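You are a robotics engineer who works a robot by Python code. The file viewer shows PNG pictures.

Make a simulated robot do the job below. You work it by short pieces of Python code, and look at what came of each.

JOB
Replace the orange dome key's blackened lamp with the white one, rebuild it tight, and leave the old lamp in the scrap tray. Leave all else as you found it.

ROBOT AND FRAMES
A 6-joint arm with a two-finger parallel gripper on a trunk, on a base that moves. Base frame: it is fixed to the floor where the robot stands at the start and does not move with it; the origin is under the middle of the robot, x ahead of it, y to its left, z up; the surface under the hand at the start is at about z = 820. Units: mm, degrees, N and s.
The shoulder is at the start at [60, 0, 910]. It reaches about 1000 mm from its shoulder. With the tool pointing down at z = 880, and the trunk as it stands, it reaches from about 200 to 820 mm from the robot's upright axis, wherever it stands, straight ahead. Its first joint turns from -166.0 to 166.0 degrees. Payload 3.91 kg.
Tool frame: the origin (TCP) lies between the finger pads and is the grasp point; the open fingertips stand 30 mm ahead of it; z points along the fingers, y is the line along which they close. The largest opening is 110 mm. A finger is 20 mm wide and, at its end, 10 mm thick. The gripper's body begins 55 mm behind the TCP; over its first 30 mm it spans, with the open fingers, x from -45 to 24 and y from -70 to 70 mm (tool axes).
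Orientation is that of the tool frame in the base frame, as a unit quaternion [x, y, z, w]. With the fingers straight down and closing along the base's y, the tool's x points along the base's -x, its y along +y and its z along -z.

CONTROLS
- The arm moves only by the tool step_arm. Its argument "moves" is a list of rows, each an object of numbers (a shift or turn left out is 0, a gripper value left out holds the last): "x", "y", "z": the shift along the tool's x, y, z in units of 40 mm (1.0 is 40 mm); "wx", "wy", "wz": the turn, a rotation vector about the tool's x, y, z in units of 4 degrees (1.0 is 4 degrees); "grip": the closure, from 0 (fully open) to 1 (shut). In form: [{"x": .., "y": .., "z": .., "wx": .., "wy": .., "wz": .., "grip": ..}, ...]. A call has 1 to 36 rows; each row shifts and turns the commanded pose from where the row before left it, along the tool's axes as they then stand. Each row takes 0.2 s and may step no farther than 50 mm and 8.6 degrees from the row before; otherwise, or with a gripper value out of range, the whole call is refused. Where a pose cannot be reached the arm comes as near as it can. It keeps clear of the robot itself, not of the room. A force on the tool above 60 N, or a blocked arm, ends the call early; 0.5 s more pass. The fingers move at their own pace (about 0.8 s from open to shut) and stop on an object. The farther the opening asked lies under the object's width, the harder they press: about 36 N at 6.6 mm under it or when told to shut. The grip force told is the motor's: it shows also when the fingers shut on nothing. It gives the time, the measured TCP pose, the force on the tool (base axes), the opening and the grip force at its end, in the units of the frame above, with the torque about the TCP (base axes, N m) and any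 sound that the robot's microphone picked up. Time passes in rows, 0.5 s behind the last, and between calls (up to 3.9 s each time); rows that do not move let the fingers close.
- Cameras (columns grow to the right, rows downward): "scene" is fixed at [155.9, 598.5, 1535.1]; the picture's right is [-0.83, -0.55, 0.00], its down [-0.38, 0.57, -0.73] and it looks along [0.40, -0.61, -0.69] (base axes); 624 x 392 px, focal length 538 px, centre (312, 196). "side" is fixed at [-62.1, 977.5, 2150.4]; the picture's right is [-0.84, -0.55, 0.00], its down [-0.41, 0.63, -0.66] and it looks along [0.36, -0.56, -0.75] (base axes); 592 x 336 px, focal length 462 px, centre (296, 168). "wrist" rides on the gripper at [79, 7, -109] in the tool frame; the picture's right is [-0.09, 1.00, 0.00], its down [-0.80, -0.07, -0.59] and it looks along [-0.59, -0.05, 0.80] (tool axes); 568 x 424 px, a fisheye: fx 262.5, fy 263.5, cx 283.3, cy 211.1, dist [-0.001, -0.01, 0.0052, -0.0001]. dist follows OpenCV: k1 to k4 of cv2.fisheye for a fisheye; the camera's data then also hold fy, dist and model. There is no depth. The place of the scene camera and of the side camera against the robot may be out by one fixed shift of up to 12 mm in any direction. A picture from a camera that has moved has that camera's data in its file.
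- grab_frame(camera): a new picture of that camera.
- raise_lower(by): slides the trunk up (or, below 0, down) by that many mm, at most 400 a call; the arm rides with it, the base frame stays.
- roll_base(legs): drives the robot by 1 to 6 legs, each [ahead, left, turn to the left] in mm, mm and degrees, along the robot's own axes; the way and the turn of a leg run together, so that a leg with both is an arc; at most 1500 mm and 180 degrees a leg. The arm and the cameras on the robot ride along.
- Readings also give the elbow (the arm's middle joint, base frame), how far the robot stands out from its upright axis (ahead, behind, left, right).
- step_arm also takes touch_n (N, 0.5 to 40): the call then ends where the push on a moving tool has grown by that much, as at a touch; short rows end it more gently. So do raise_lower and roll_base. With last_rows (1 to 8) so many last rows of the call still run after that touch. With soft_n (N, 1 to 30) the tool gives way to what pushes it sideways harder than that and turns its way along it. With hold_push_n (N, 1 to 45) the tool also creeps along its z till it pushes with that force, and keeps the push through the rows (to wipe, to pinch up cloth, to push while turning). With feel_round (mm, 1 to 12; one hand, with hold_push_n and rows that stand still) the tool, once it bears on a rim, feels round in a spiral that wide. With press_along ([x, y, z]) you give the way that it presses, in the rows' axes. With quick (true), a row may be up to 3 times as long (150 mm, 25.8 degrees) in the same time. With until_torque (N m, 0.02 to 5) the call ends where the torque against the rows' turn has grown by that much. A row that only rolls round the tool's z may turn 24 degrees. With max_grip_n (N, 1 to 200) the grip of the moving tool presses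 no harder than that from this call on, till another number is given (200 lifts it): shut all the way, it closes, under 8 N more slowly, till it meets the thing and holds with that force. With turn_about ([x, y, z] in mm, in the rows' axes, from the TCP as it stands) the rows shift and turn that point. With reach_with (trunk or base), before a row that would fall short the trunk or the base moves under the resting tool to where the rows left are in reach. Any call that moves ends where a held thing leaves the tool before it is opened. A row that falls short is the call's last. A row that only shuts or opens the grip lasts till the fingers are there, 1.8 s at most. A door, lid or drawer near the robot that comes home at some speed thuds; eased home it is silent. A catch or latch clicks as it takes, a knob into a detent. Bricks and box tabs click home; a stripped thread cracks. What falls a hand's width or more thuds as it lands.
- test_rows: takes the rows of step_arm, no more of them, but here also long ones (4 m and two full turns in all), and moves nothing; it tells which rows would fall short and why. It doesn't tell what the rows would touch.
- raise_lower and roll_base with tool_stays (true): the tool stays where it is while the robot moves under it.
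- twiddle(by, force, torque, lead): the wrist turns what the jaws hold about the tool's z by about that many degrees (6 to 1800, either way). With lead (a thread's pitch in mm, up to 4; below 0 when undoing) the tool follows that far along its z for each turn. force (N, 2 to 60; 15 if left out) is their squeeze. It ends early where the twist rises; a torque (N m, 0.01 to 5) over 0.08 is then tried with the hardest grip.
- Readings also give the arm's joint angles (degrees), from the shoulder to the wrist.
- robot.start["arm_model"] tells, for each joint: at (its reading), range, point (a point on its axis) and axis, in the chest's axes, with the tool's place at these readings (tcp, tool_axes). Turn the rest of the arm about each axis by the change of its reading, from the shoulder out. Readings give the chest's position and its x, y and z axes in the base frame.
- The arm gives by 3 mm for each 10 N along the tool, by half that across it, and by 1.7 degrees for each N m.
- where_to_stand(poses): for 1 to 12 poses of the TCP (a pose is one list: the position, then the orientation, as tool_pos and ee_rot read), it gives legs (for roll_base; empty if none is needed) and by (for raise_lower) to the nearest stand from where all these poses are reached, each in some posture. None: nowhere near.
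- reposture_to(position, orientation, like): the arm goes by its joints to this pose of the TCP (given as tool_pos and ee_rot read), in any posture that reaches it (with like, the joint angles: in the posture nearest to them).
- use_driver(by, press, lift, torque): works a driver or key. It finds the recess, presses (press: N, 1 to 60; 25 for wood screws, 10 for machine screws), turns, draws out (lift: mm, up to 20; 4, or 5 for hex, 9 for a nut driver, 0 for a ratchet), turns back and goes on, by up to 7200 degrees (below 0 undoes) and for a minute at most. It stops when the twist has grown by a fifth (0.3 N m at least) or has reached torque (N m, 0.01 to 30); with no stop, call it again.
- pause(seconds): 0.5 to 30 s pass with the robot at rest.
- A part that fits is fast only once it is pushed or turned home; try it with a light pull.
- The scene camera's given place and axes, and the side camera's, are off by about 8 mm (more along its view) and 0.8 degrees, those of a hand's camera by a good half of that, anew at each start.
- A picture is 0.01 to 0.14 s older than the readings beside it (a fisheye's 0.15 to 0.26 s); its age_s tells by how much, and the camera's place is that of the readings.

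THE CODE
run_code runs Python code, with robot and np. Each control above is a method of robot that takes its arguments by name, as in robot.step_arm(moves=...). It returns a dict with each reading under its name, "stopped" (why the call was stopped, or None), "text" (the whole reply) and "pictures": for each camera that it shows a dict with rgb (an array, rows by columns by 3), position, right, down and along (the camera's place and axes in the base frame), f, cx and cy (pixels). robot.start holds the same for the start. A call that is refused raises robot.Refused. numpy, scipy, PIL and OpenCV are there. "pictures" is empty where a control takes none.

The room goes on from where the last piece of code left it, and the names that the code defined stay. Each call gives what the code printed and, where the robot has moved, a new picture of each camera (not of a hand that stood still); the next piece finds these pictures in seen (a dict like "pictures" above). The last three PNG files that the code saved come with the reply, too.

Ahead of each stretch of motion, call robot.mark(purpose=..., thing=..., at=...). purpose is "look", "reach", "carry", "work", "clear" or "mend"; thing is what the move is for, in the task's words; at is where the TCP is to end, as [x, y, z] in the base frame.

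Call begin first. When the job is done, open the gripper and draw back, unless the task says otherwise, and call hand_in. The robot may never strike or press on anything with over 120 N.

Request:
begin()

```text
The code runs in /workdir/runs/start0.
t: 0.0
tool_pos: [501.3, -143.4, 1092.0]
ee_rot: [0.0, 1.0, 0.001, 0.0]
wrist_force: [0.0, -0.4, -0.1]
moment: [-0.02, 0.03, -0.01]
width: 109.9
gripper_force: 0.1
joint angles: [9.9, 19.6, 0.0, 67.8, 0.0, 92.6, -9.9]
elbow: [155.7, -19.4, 1330.4]
trunk travel left (down, up): [-325.0, 215.0]
robot x, y, heading: [0.4, 0.8, -0.0]
stands out: [550.0, 280.0, 280.0, 280.0]
chest position: [-0.3, 0.2, 910.5]
chest axes: [[1.0, 0.0, -0.0008], [0.0, 1.0, 0.0003], [0.0008, -0.0003, 1.0]]
at 0 s; pictures: scene, wrist, side
```

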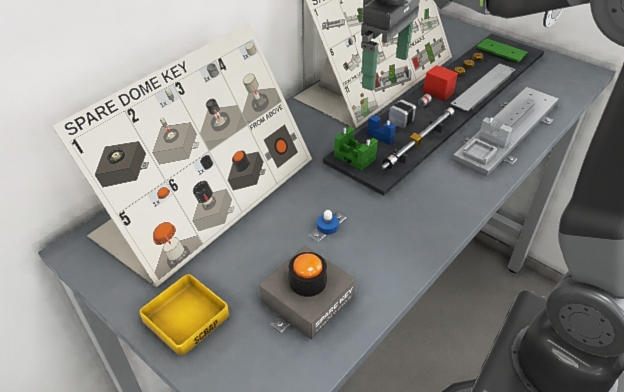

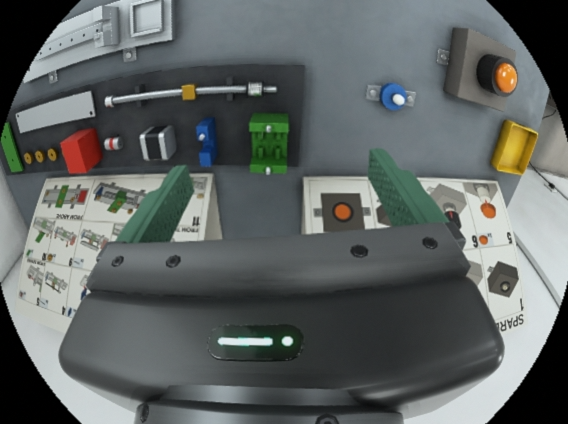

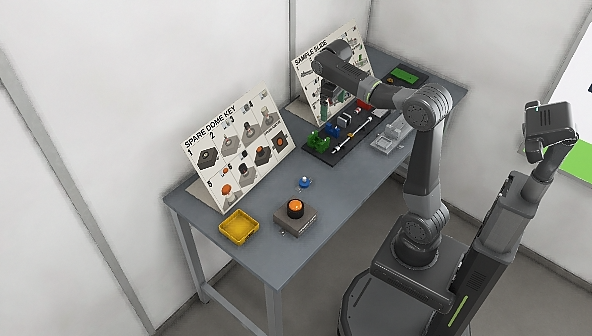

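```python
import cv2, os
from PIL import Image
print(robot.start.keys())
for k,v in robot.start.items():
    if k!='pictures': print(k, v)
P=robot.start['pictures']
for c in P:
    print(c,{k:v for k,v in P[c].items() if k!='rgb'})
def crop(img,x0,y0,x1,y1,s,name):
    im=cv2.resize(img[y0:y1,x0:x1],None,fx=s,fy=s,interpolation=cv2.INTER_CUBIC)
    Image.fromarray(im).save(name)
crop(P['scene']['rgb'],40,20,330,300,4,'a.png')
crop(P['scene']['rgb'],230,190,390,350,6,'b.png')
crop(P['wrist']['rgb'],340,10,560,190,5,'c.png')
```

```text
dict_keys(['stopped', 'text', 't', 'tool_pos', 'ee_rot', 'wrist_force', 'moment', 'width', 'gripper_force', 'joint angles', 'elbow', 'trunk travel left (down, up)', 'robot x, y, heading', 'stands out', 'chest position', 'chest axes', 'pictures', 'arm_model'])
stopped None
text t: 0.0
tool_pos: [501.3, -143.4, 1092.0]
ee_rot: [0.0, 1.0, 0.001, 0.0]
wrist_force: [0.0, -0.4, -0.1]
moment: [-0.02, 0.03, -0.01]
width: 109.9
gripper_force: 0.1
joint angles: [9.9, 19.6, 0.0, 67.8, 0.0, 92.6, -9.9]
elbow: [155.7, -19.4, 1330.4]
trunk travel left (down, up): [-325.0, 215.0]
robot x, y, heading: [0.4, 0.8, -0.0]
stands out: [550.0, 280.0, 280.0, 280.0]
chest position: [-0.3, 0.2, 910.5]
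chest axes: [[1.0, 0.0, -0.0008], [0.0, 1.0, 0.0003], [0.0008, -0.0003, 1.0]]
t 0.0
tool_pos [501.3, -143.4, 1092.0]
ee_rot [0.0, 1.0, 0.001, 0.0]
wrist_force [0.0, -0.4, -0.1]
moment [-0.02, 0.03, -0.01]
width 109.9
gripper_force 0.1
joint angles [9.9, 19.6, 0.0, 67.8, 0.0, 92.6, -9.9]
elbow [155.7, -19.4, 1330.4]
trunk travel left (down, up) [-325.0, 215.0]
robot x, y, heading [0.4, 0.8, -0.0]
stands out [550.0, 280.0, 280.0, 280.0]
chest position [-0.3, 0.2, 910.5]
chest axes [[1.0, 0.0, -0.0008], [0.0, 1.0, 0.0003], [0.0008, -0.0003, 1.0]]
arm_model {'at': [9.92, 19.6, 0.0, 67.79, 0.0, 92.62, -9.92], 'range': [[-164.0, 164.0], [-84.0, 118.0], [0.0, 0.0], [2.0, 152.0], [-164.0, 164.0], [-115.0, 115.0], [-172.0, 172.0]], 'point': [[59.4, 0.2, -179.8], [59.3, 0.3, 0.2], [101.8, -7.1, 121.7], [154.6, -16.3, 422.1], [270.3, -36.6, 377.5], [499.9, -142.8, 388.9], [500.0, -142.8, 318.9]], 'axis': [[0.0008, -0.0003, -1.0], [0.1722, 0.9851, -0.0002], [0.0, 0.0, 0.0], [0.1722, 0.9851, -0.0002], [0.984, -0.172, 0.0464], [0.1722, 0.9851, -0.0002], [0.0007, -0.0003, -1.0]], 'slides': [False, False, False, False, False, False, False], 'tcp': [500.1, -142.9, 183.9], 'tool_axes': [[-1.0, -0.0001, -0.0007], [-0.0001, 1.0, -0.0003], [0.0007, -0.0003, -1.0]]}
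scene {'position': array([ 155.9,  598.5, 1535.1]), 'right': array([-0.8332, -0.5529,  0.    ]), 'down': array([-0.38  ,  0.5726, -0.7265]), 'along': array([ 0.4017, -0.6053, -0.6872]), 'f': 538.5, 'cx': 312.0, 'cy': 196.0, 'age_s': 0.034}
wrist {'position': array([ 422. , -136.4, 1200.7]), 'right': array([ 8.700e-02,  9.962e-01, -1.000e-04]), 'down': array([ 0.8011, -0.07  ,  0.5944]), 'along': array([ 0.5921, -0.0518, -0.8041]), 'f': 262.5, 'cx': 283.3, 'cy': 211.1, 'fy': 263.5, 'dist': array([-0.001 , -0.01  ,  0.0052, -0.0001]), 'model': 'fisheye', 'age_s': 0.203}
side {'position': array([ -62.1,  977.5, 2150.4]), 'right': array([-0.8381, -0.5456,  0.    ]), 'down': array([-0.4082,  0.627 , -0.6636]), 'along': array([ 0.362 , -0.5561, -0.7481]), 'f': 461.6, 'cx': 296.0, 'cy': 168.0, 'age_s': 0.025}
at 0 s; pictures: a.png, b.png, c.png
```

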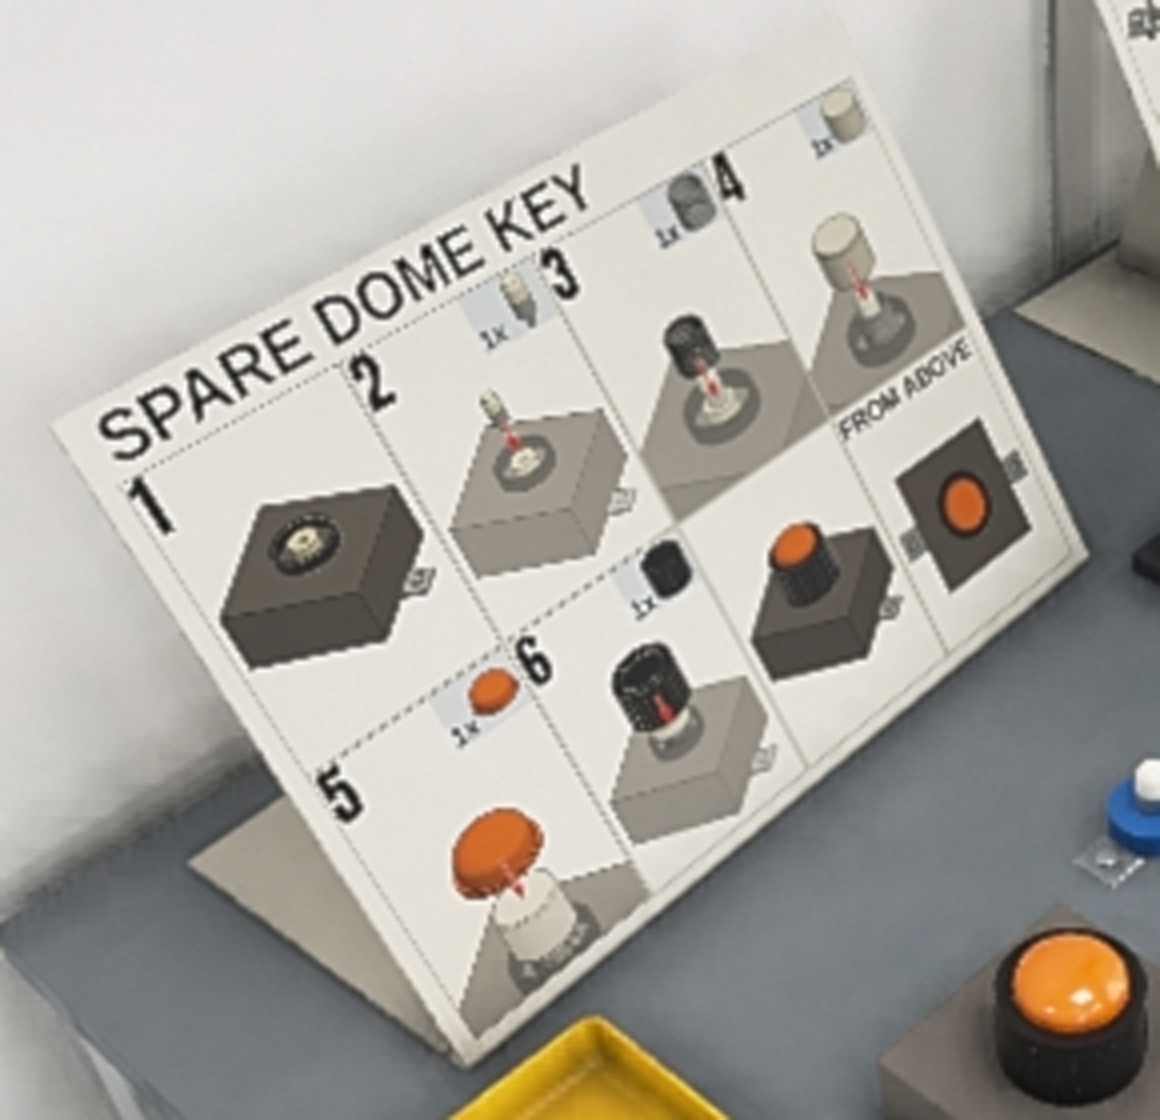

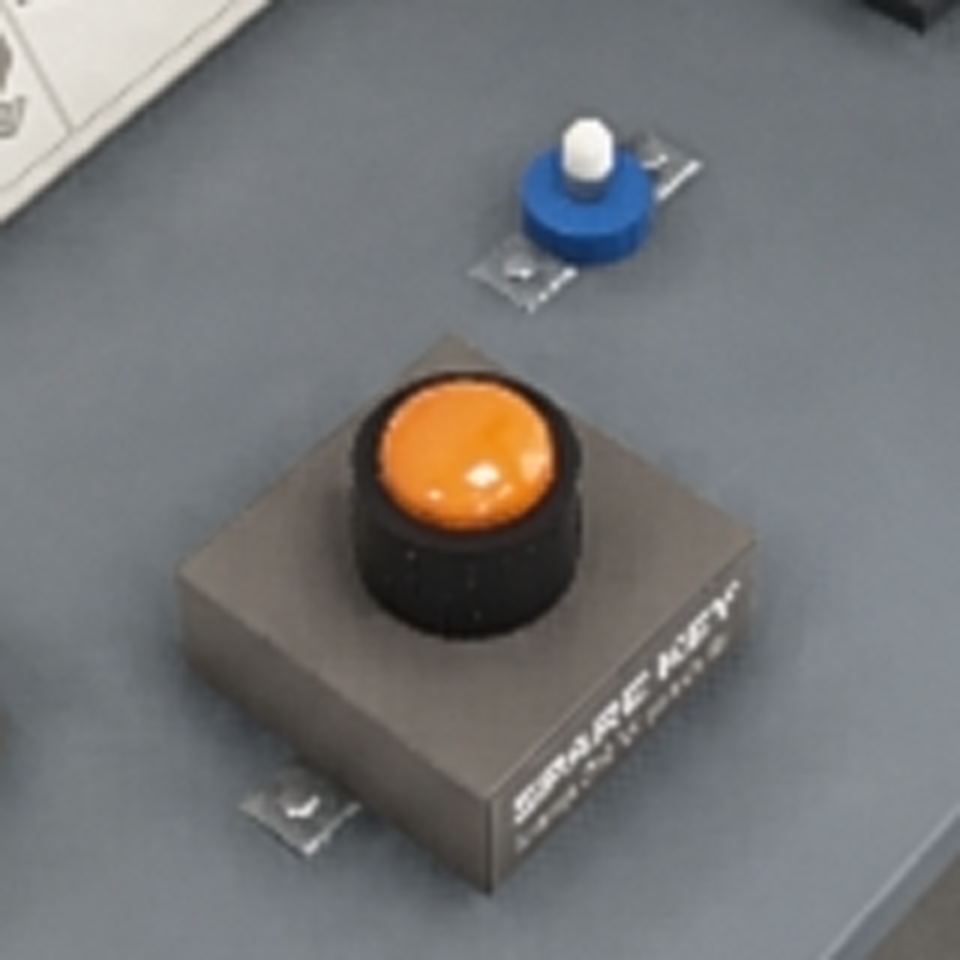

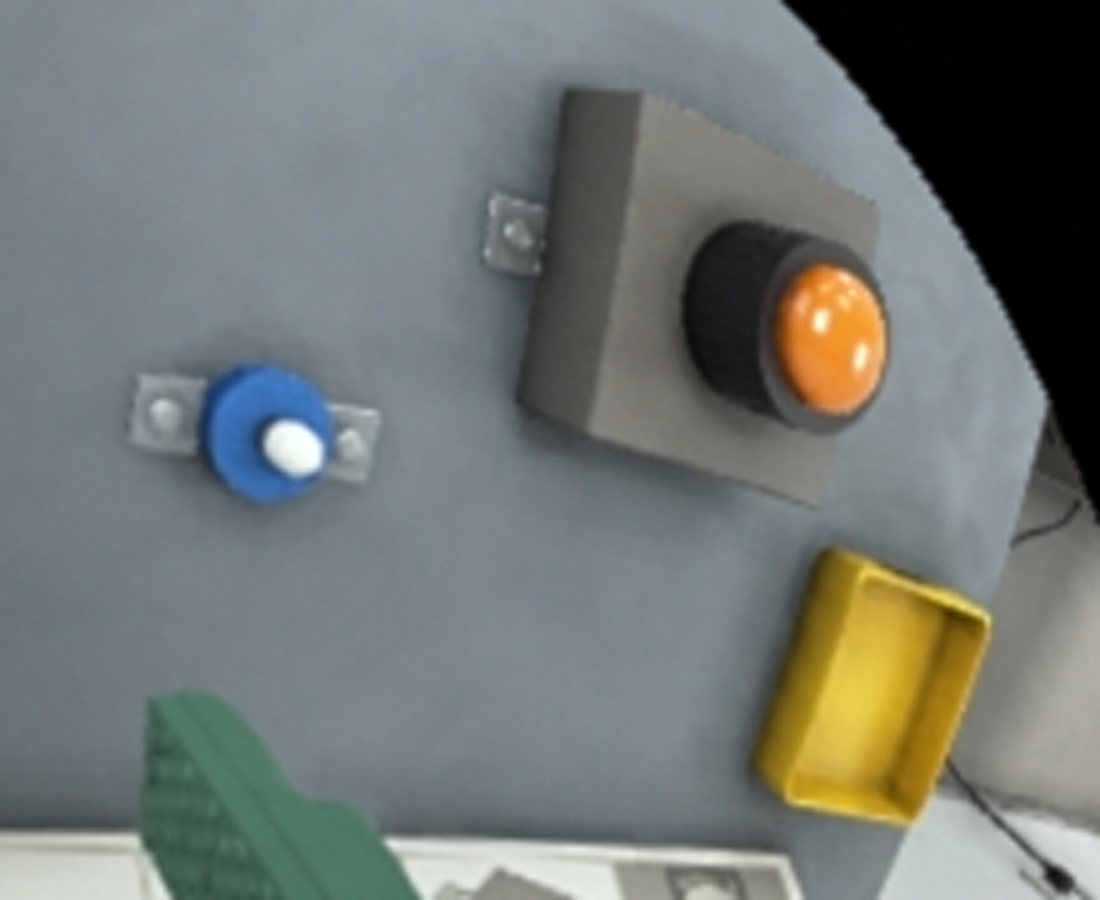

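```python
def avg(cam,n=8):
    fs=[robot.grab_frame(camera=cam)['pictures'][cam] for i in range(n)]
    p=dict(fs[-1]); p['rgb']=np.mean([f['rgb'].astype(float) for f in fs],0).round().astype(np.uint8)
    return p
S0=avg('scene',12); W0=avg('wrist',8); D0=avg('side',8)
src=np.float32([[40+50/4,20+428/4],[40+838/4,20+12/4],[40+1090/4,20+555/4],[40+468/4,20+1068/4]])
dst=np.float32([[0,0],[1500,0],[1500,1050],[0,1050]])
H=cv2.getPerspectiveTransform(src,dst)
im=cv2.warpPerspective(S0['rgb'],H,(1500,1050),flags=cv2.INTER_LANCZOS4)
Image.fromarray(im).save('a.png')
crop(W0['rgb'],290,165,540,340,5,'b.png')
crop(S0['rgb'],255,240,365,345,9,'c.png')
```

```text
at 0 s; pictures: a.png, b.png, c.png
```

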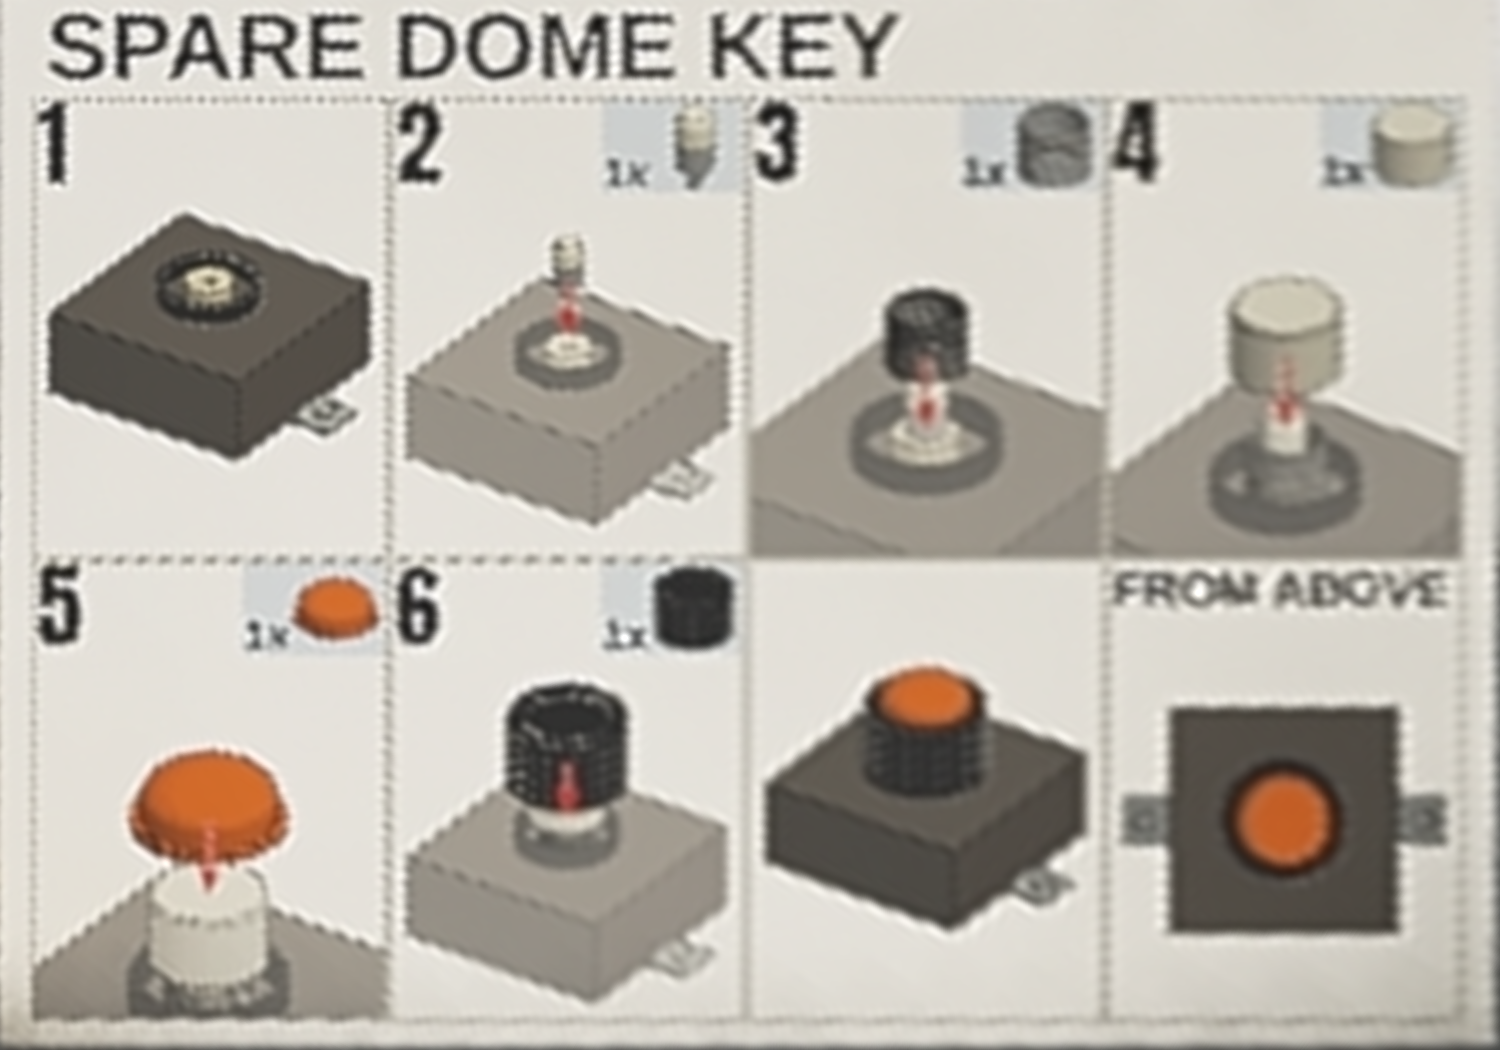

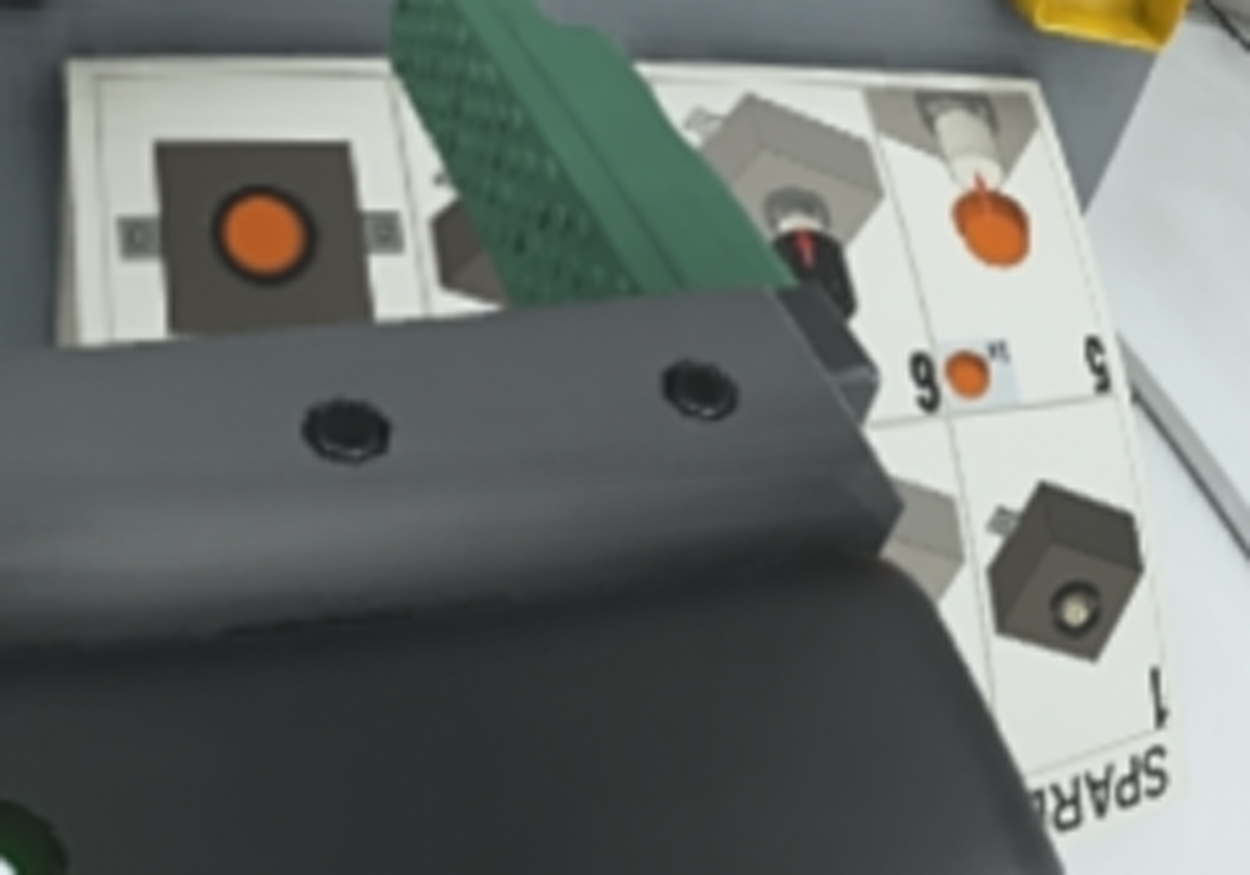

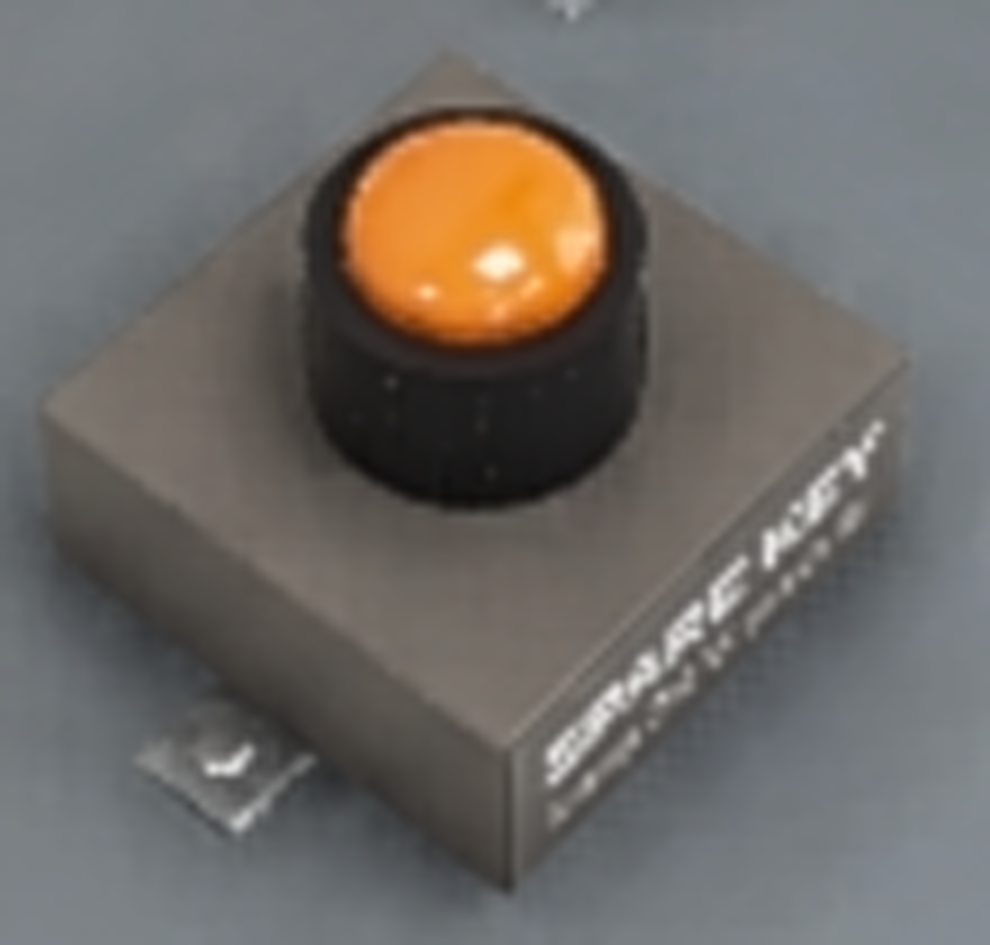

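```python
from scipy.spatial.transform import Rotation as Rot
from scipy.optimize import least_squares
np.set_printoptions(precision=2,suppress=True,linewidth=150)
def Rcam(p):
    R=np.stack([p['right'],p['down'],p['along']],1)
    u,s,vt=np.linalg.svd(R); return u@vt
def ray(p,u,v):
    if p.get('model')=='fisheye':
        x=(u-p['cx'])/p['f']; y=(v-p['cy'])/p['fy']; td=np.hypot(x,y); t=td; k=p['dist']
        for i in range(20):
            t=td/(1+k[0]*t**2+k[1]*t**4+k[2]*t**6+k[3]*t**8)
        d=np.array([np.sin(t)*x/td,np.sin(t)*y/td,np.cos(t)])
    else:
        d=np.array([(u-p['cx'])/p['f'],(v-p['cy'])/p['f'],1.]); d/=np.linalg.norm(d)
    return Rcam(p)@d
def proj(p,X):
    X=np.atleast_2d(np.asarray(X,float)); c=(X-p['position'])@Rcam(p)
    if p.get('model')=='fisheye':
        r=np.hypot(c[:,0],c[:,1]); t=np.arctan2(r,c[:,2]); k=p['dist']
        td=t*(1+k[0]*t**2+k[1]*t**4+k[2]*t**6+k[3]*t**8)
        return np.stack([p['cx']+p['f']*td*c[:,0]/r,p['cy']+p['fy']*td*c[:,1]/r],1)
    return np.stack([p['cx']+p['f']*c[:,0]/c[:,2],p['cy']+p['f']*c[:,1]/c[:,2]],1)
def onz(p,u,v,z):
    d=ray(p,u,v); return p['position']+d*(z-p['position'][2])/d[2]
def tri(obs):
    A=np.zeros((3,3)); b=np.zeros(3)
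    for p,u,v in obs:
        d=ray(p,u,v); M=np.eye(3)-np.outer(d,d); A+=M; b+=M@p['position']
    X=np.linalg.solve(A,b)
    return X,[np.linalg.norm(np.cross(X-p['position'],ray(p,u,v))) for p,u,v in obs]
def sb(x,y): return (230+(x+.5)/6-.5,190+(y+.5)/6-.5)
def wc(x,y): return (340+(x+.5)/5-.5,10+(y+.5)/5-.5)
pairs={'lamp':((588,140),(297,450)),'dome':((467,450),(836,340)),'scrA':((520,266),(350,442)),'scrB':((655,158),(165,412)),
 'c_far_right':((452,335),(588,432)),'c_near_right':((757,540),(640,92)),'c_far_left':((178,575),(818,505)),'c_near_left':((493,793),(878,205))}
for k,(a,b) in pairs.items():
    print(k,tri([(S0,*sb(*a)),(W0,*wc(*b))]))
for k,(a,b) in pairs.items():
    print(k,onz(S0,*sb(*a),820),onz(W0,*wc(*b),820))
print('tray',[onz(S0,u,v,845) for u,v in [(139,312),(188,274),(229,309),(181,349)]])
```

```text
lamp (array([503.6 ,  19.3 , 853.29]), [np.float64(3.1466392979703643), np.float64(3.1466392979703146)])
dome (array([442.78, 172.56, 905.86]), [np.float64(3.7196990133480083), np.float64(3.719699013348099)])
scrA (array([506.96,  50.43, 824.24]), [np.float64(3.320522684910644), np.float64(3.320522684910676)])
scrB (array([498.74, -11.26, 823.2 ]), [np.float64(2.218213487200593), np.float64(2.218213487200462)])
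c_far_right (array([488.95, 112.8 , 863.71]), [np.float64(3.12530278417466), np.float64(3.1253027841745684)])
c_near_right (array([383.69, 125.29, 861.92]), [np.float64(3.695934916538798), np.float64(3.695934916538847)])
c_far_left (array([501.58, 219.71, 863.87]), [np.float64(3.1414644783020917), np.float64(3.141464478302177)])
c_near_left (array([396.6 , 229.46, 865.37]), [np.float64(4.143123180610674), np.float64(4.143123180610536)])
lamp [524.16  -9.14 820.  ] [507.97  33.05 820.  ]
dome [486.42 114.55 820.  ] [444.26 260.06 820.  ]
scrA [512.66  47.07 820.  ] [504.57  51.33 820.  ]
scrB [502.65 -13.99 820.  ] [497.17 -10.9  820.  ]
c_far_right [514.26  81.06 820.  ] [494.15 143.59 820.  ]
c_near_right [401.75  96.69 820.  ] [375.07 156.06 820.  ]
c_far_left [527.88 194.78 820.  ] [508.41 264.09 820.  ]
c_near_left [417.41 205.13 820.  ] [388.81 276.71 820.  ]
tray [array([636.47, 349.57, 845.  ]), array([624.88, 254.46, 845.  ]), array([526.07, 269.8 , 845.  ]), array([539.27, 360.55, 845.  ])]
at 0 s; pictures: none, as the robot has not moved
```

```python
def c9(x,y): return (255+(x+.5)/9-.5,240+(y+.5)/9-.5)
S1=avg('scene',30)
src=np.float32([c9(512,748),c9(912,358),c9(905,495),c9(510,890)])
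dst=np.float32([[0,0],[1060,0],[1060,430],[0,430]])
H=cv2.getPerspectiveTransform(src,dst)
im=cv2.warpPerspective(S1['rgb'],H,(1060,430),flags=cv2.INTER_LANCZOS4)
g=cv2.cvtColor(im,cv2.COLOR_RGB2GRAY).astype(float); g=np.clip((g-70)*2,0,255).astype(np.uint8)
out=np.vstack([im,np.dstack([g]*3)])
Image.fromarray(cv2.resize(out,None,fx=.6,fy=.6,interpolation=cv2.INTER_AREA)).save('a.png')
crop(S1['rgb'],135,75,235,145,12,'b.png')
crop(D0['rgb'],200,160,340,260,8,'c.png')
```

```text
at 0 s; pictures: a.png, b.png, c.png
```

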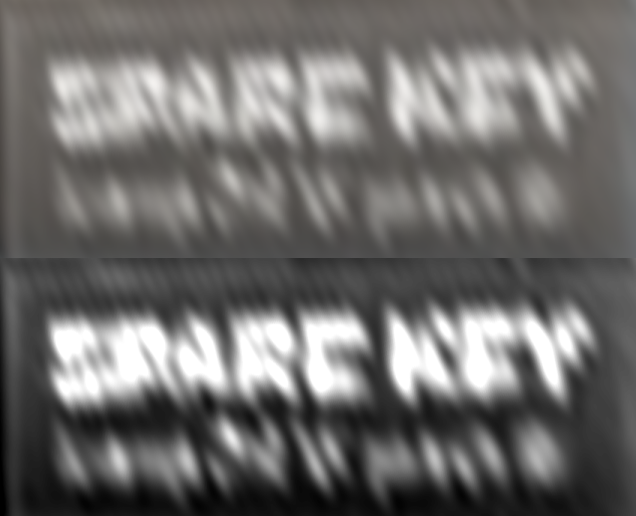

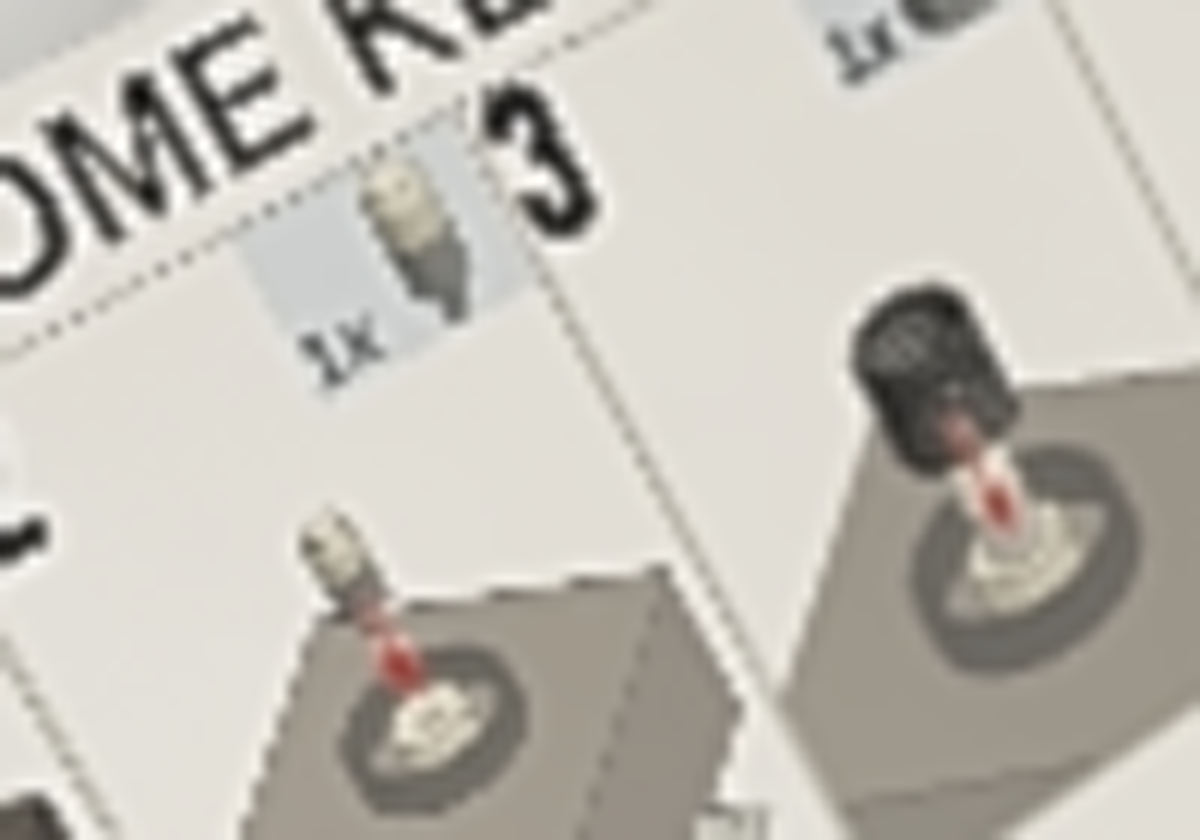

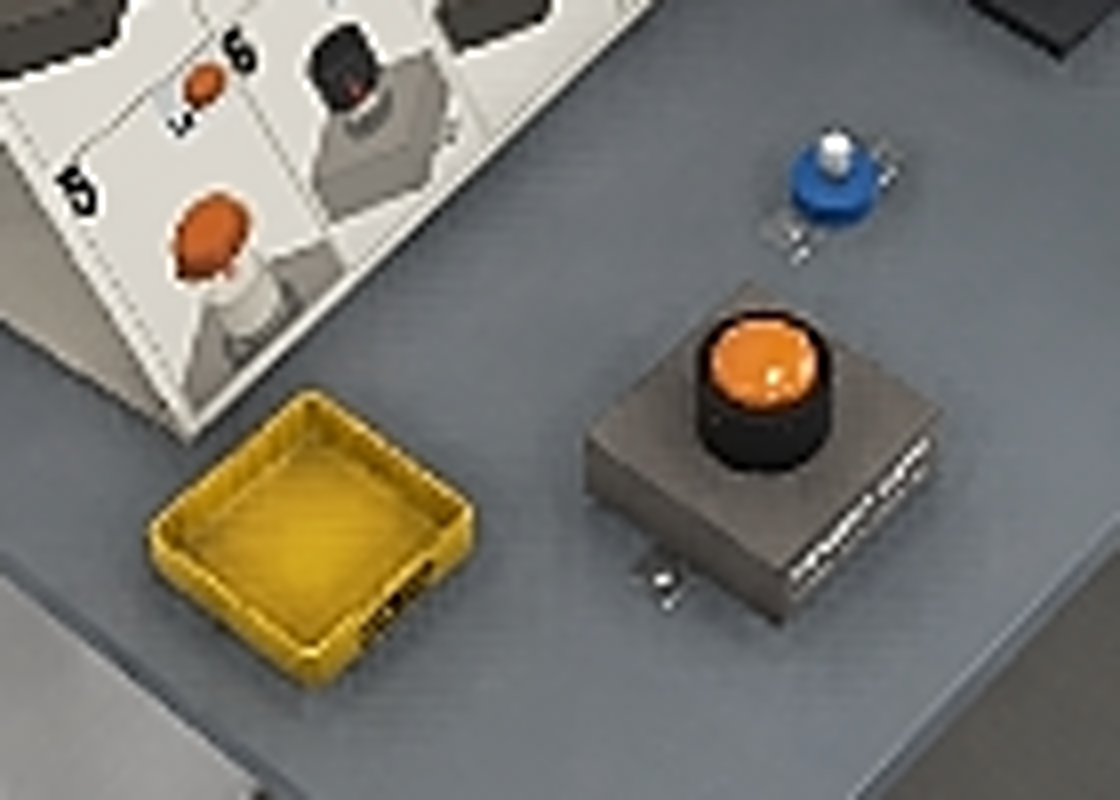

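```python
RD=np.diag([-1.,1.,-1.])
def Ryaw(a): return Rot.from_euler('z',a,degrees=True).as_matrix()@RD
last=robot.start
LOG=[]
def pose(r=None):
    r=r or last
    return np.array(r['tool_pos'],float),Rot.from_quat(r['ee_rot']).as_matrix()
def yaw_of(R): return np.degrees(np.arctan2(-R[0,1],R[1,1]))
def show(r,full=False):
    global last
    last=r; LOG.append(r)
    if full: print(r['text']); return
    p,R=pose(r)
    extra=[l for l in r['text'].split('\n') if not l.startswith(('t:','tool_pos','ee_rot','wrist_force','moment','width','gripper_force','joint angles','elbow','trunk travel','robot x','stands out','chest'))]
    print('t',r['t'],'pos',p,'yaw %.1f'%yaw_of(R),'zaxis',np.round(R[:2,2]*57.3,2),'F',r['wrist_force'],'M',r['moment'],'w',r['width'],'gf',r['gripper_force'],'stop',r['stopped'],extra)
def g_of(w): return float(np.clip(1-w/110.,0,1))
def rows_from(poses,grips=None,start=None):
    p,R=start if start is not None else pose()
    rows=[]
    for i,(q,Q) in enumerate(poses):
        d=R.T@(q-p)/40; w=Rot.from_matrix(R.T@Q).as_rotvec(degrees=True)/4
        row=dict(x=float(d[0]),y=float(d[1]),z=float(d[2]),wx=float(w[0]),wy=float(w[1]),wz=float(w[2]))
        if grips is not None and grips[i] is not None: row['grip']=float(grips[i])
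        rows.append(row); p,R=q,Q
    return rows
def path(pts,yaw=None,vmax=36,n=None,blend=25,start=None,yaw_span=(0,1),Rt=None):
    p0,R0=start if start is not None else pose()
    P=[p0]+[np.array(x,float) for x in pts]
    dense=[P[0]]
    for i in range(1,len(P)-1):
        a,b,c=P[i-1],P[i],P[i+1]
        la,lc=np.linalg.norm(b-a),np.linalg.norm(c-b)
        ra=min(blend,la*(.5 if i>1 else .7)); rc=min(blend,lc*(.5 if i<len(P)-2 else .7))
        s=b+(a-b)/la*ra; e=b+(c-b)/lc*rc
        for t in np.linspace(0,1,20): dense.append((1-t)**2*s+2*t*(1-t)*b+t*t*e)
    dense.append(P[-1]); dense=np.array(dense)
    L=np.r_[0,np.cumsum(np.linalg.norm(np.diff(dense,axis=0),axis=1))]
    R1=Rt if Rt is not None else (Ryaw(yaw) if yaw is not None else R0)
    rv=Rot.from_matrix(R0.T@R1).as_rotvec()
    if n is None: n=max(2,int(np.ceil(1.5*L[-1]/vmax)),int(np.ceil(1.5*np.degrees(np.linalg.norm(rv))/8/(yaw_span[1]-yaw_span[0]))))
    out=[]
    for t in np.arange(1,n+1)/n:
        s=3*t*t-2*t**3
        q=np.array([np.interp(s*L[-1],L,dense[:,k]) for k in range(3)])
        u=np.clip((t-yaw_span[0])/(yaw_span[1]-yaw_span[0]),0,1); u=3*u*u-2*u**3
        out.append((q,R0@Rot.from_rotvec(rv*u).as_matrix()))
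    return out
def go(pts,yaw=None,w=None,w_at=0.,vmax=36,n=None,blend=25,yaw_span=(0,1),start=None,**kw):
    ps=path(pts,yaw,vmax,n,blend,start=start,yaw_span=yaw_span)
    gr=None
    if w is not None:
        gr=[None]*len(ps); gr[min(len(ps)-1,int(w_at*len(ps)))]=g_of(w)
    r=robot.step_arm(moves=rows_from(ps,gr,start),**kw); show(r); return r
robot.mark(purpose='reach',thing="the dome key's black ring",at=[443,172,965])
r=go([[450,140,1030],[443,172,965]],yaw=0,w=76,w_at=.3,blend=80)
W1=avg('wrist',6)
print({k:v for k,v in W1.items() if k!='rgb'})
crop(W1['rgb'],130,0,430,260,4,'a.png')
```

```text
t 4.0 pos [443.7 171.4 964.5] yaw -0.0 zaxis [0. 0.] F [0.0, 0.6, 0.3] M [-0.01, 0.0, 0.01] w 75.7 gf 0.0 stop None ["joints allow a turn about the tool's z of: [140.0, -200.0]"]
{'position': array([ 364.8,  179.7, 1073.6]), 'right': array([ 0.09,  1.  , -0.  ]), 'down': array([ 0.8 , -0.07,  0.59]), 'along': array([ 0.59, -0.05, -0.81]), 'f': 262.5, 'cx': 283.3, 'cy': 211.1, 'fy': 263.5, 'dist': array([-0.  , -0.01,  0.01, -0.  ]), 'model': 'fisheye', 'age_s': 0.186}
at 4 s; pictures: scene, wrist, side, a.png
```

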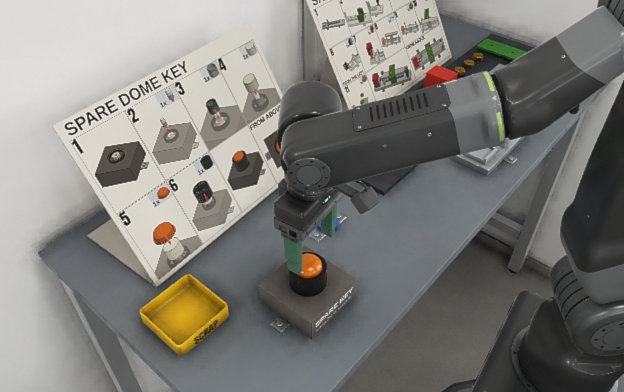

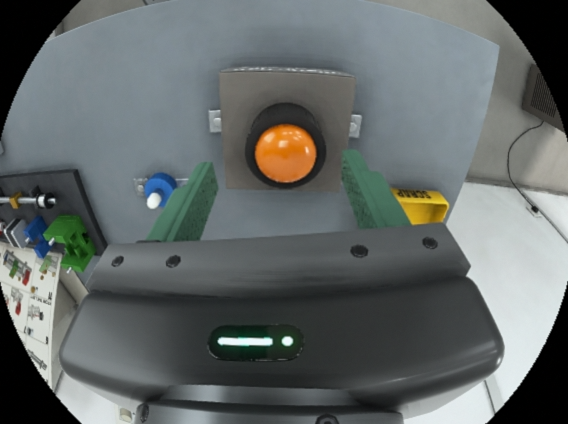

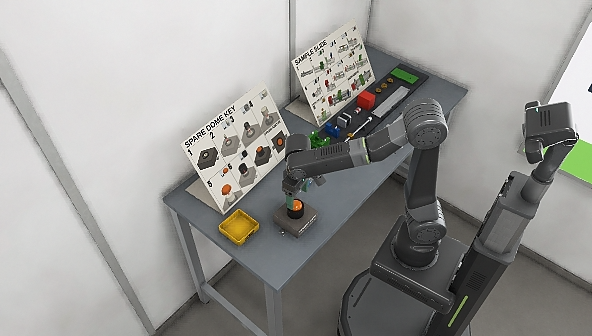

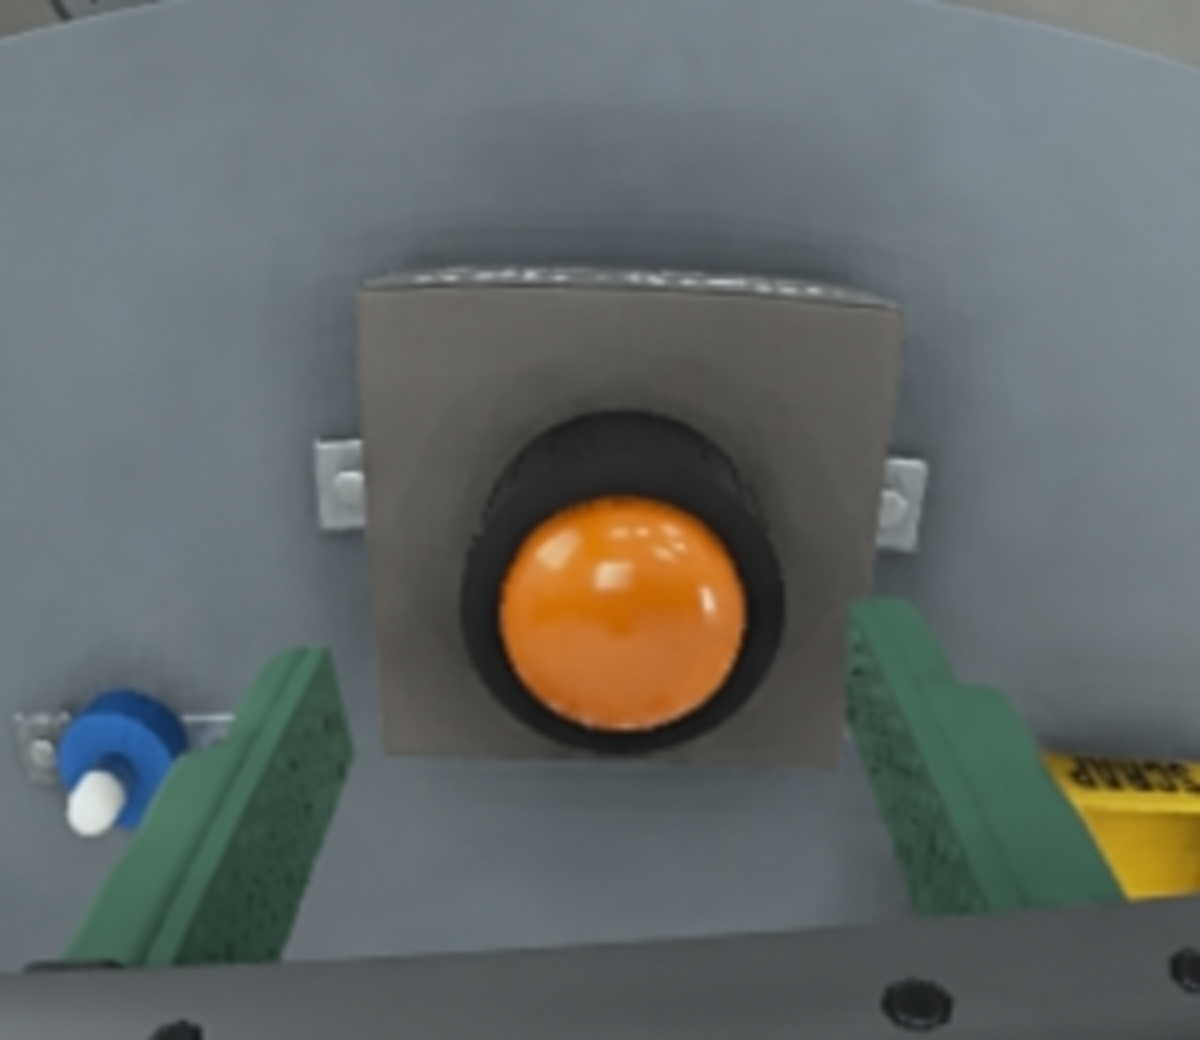

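```python
def zoom(p,x0,y0,x1,y1,s,pts=None,curves=None,grid=True,gamma=1):
    img=p['rgb'] if isinstance(p,dict) else p
    im=cv2.resize(img[y0:y1,x0:x1],None,fx=s,fy=s,interpolation=cv2.INTER_CUBIC)
    if gamma!=1: im=(255*(im/255.)**gamma).astype(np.uint8)
    im=np.ascontiguousarray(im)
    f=lambda u,v:(int(round((u-x0+.5)*s-.5)),int(round((v-y0+.5)*s-.5)))
    if grid:
        for u in range((x0//10+1)*10,x1,10):
            a=f(u,y0)[0]; cv2.line(im,(a,0),(a,8),(255,255,0),1); cv2.putText(im,str(u),(a-12,20),0,.38,(255,255,0),1)
        for v in range((y0//10+1)*10,y1,10):
            b=f(x0,v)[1]; cv2.line(im,(0,b),(8,b),(255,255,0),1); cv2.putText(im,str(v),(10,b+4),0,.38,(255,255,0),1)
    if pts is not None:
        for u,v in pts: cv2.drawMarker(im,f(u,v),(255,0,0),cv2.MARKER_CROSS,9,1)
    if curves is not None:
        for c in curves:
            for u,v in c: cv2.circle(im,f(u,v),1,(0,255,255),-1)
    return im
def save(name,*ims):
    h=max(i.shape[0] for i in ims)
    Image.fromarray(np.hstack([np.pad(i,((0,h-i.shape[0]),(0,4),(0,0))) for i in ims])).save(name)
W0['tool']=pose(robot.start); W0['w']=109.9
W1['tool']=pose(); W1['w']=75.7
def tips(W):
    p,R=W['tool']; w=W['w']
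    return np.array([p+R@np.array([sx*10,sy*w/2,30]) for sy in(-1,1) for sx in (1,-1)])
for W in (W0,W1):
    p,R=W['tool']; print(R.T@(W['position']-p)); print(np.round(R.T@Rcam(W),4).tolist())
    print(proj(W,tips(W)))
save('a.png',zoom(W0,155,150,215,210,10,proj(W0,tips(W0))),zoom(W0,355,135,415,195,10,proj(W0,tips(W0))))
save('b.png',zoom(W1,180,150,240,210,10,proj(W1,tips(W1))),zoom(W1,325,135,385,195,10,proj(W1,tips(W1))))
save('c.png',zoom(W1,200,55,370,200,7,gamma=.7))
```

```text
[  79.3     7.22 -108.69]
[[-0.087, -0.8011, -0.5921], [0.9962, -0.0688, -0.0534], [0.0021, -0.5945, 0.8041]]
[[193.93 174.54]
 [201.77 201.01]
 [372.7  160.76]
 [369.96 188.89]]
[  78.9    8.3 -109.1]
[[-0.0887, -0.8021, -0.5906], [0.9961, -0.0701, -0.0544], [0.0022, -0.5931, 0.8051]]
[[218.3  171.5 ]
 [224.96 198.76]
 [343.74 161.51]
 [342.76 190.05]]
at 4 s; pictures: a.png, b.png, c.png
```

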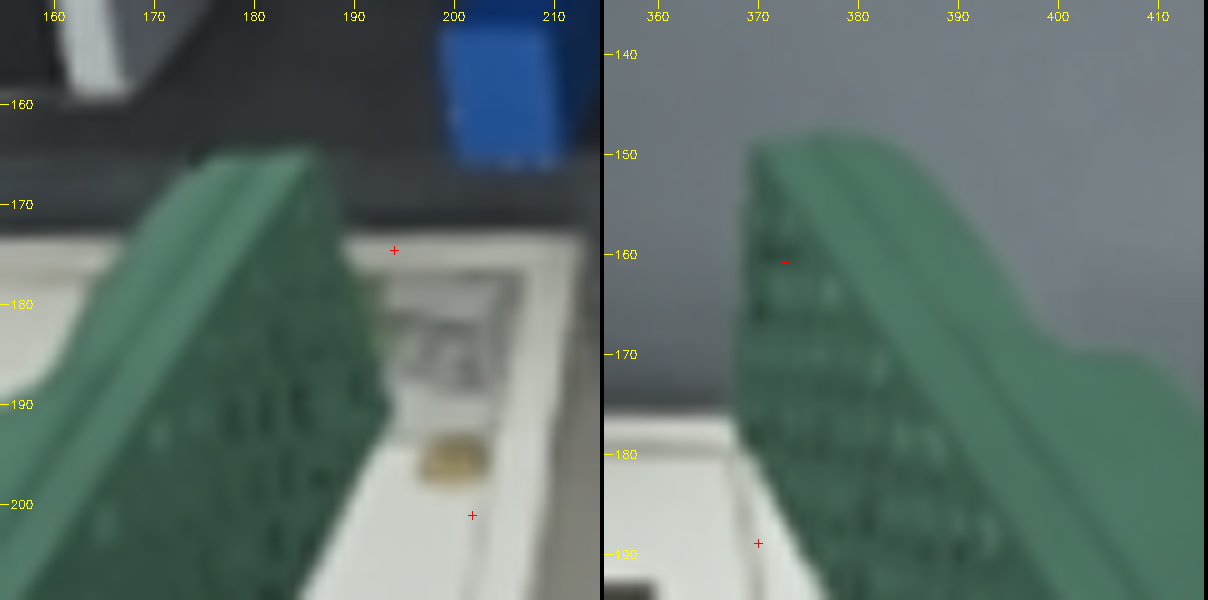

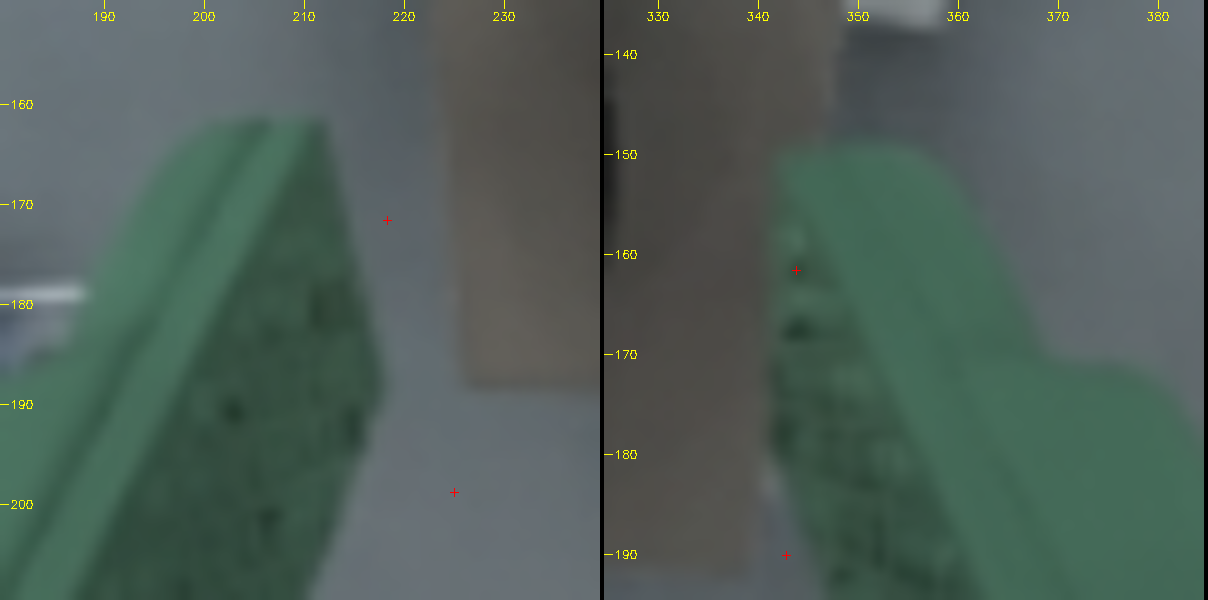

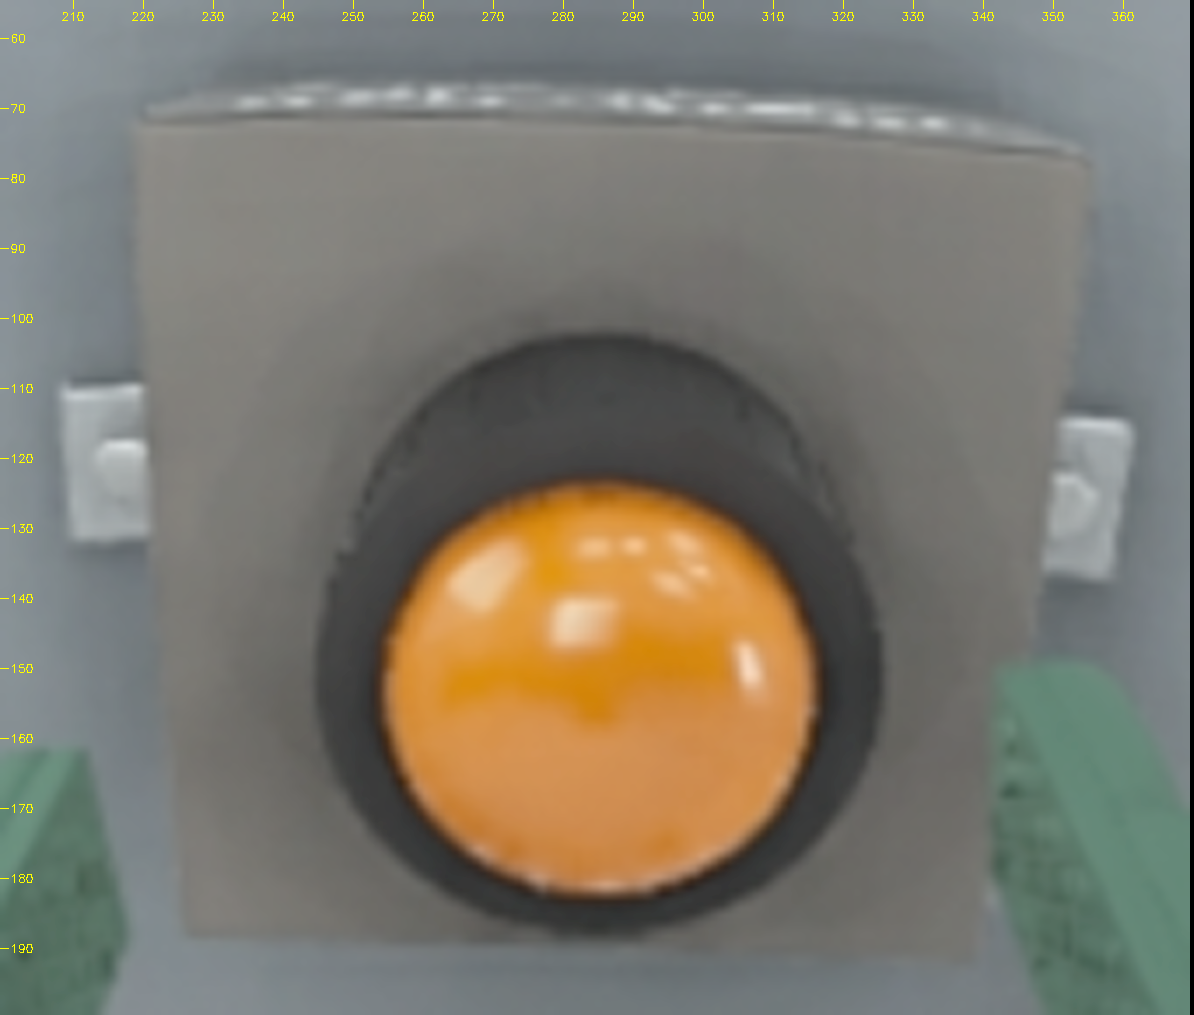

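```python
r=robot.grab_frame(camera='wrist'); print(r.keys()); print(r['text'])
save('a.png',zoom(W0,430,15,530,120,9,gamma=.7))
save('b.png',zoom(W0,358,72,426,122,10),zoom(W1,125,160,195,220,8))
save('c.png',zoom(S1,255,200,365,345,7))
```

```text
dict_keys(['stopped', 'text', 'taken', 'pictures'])
taken
at 4 s; pictures: a.png, b.png, c.png
```

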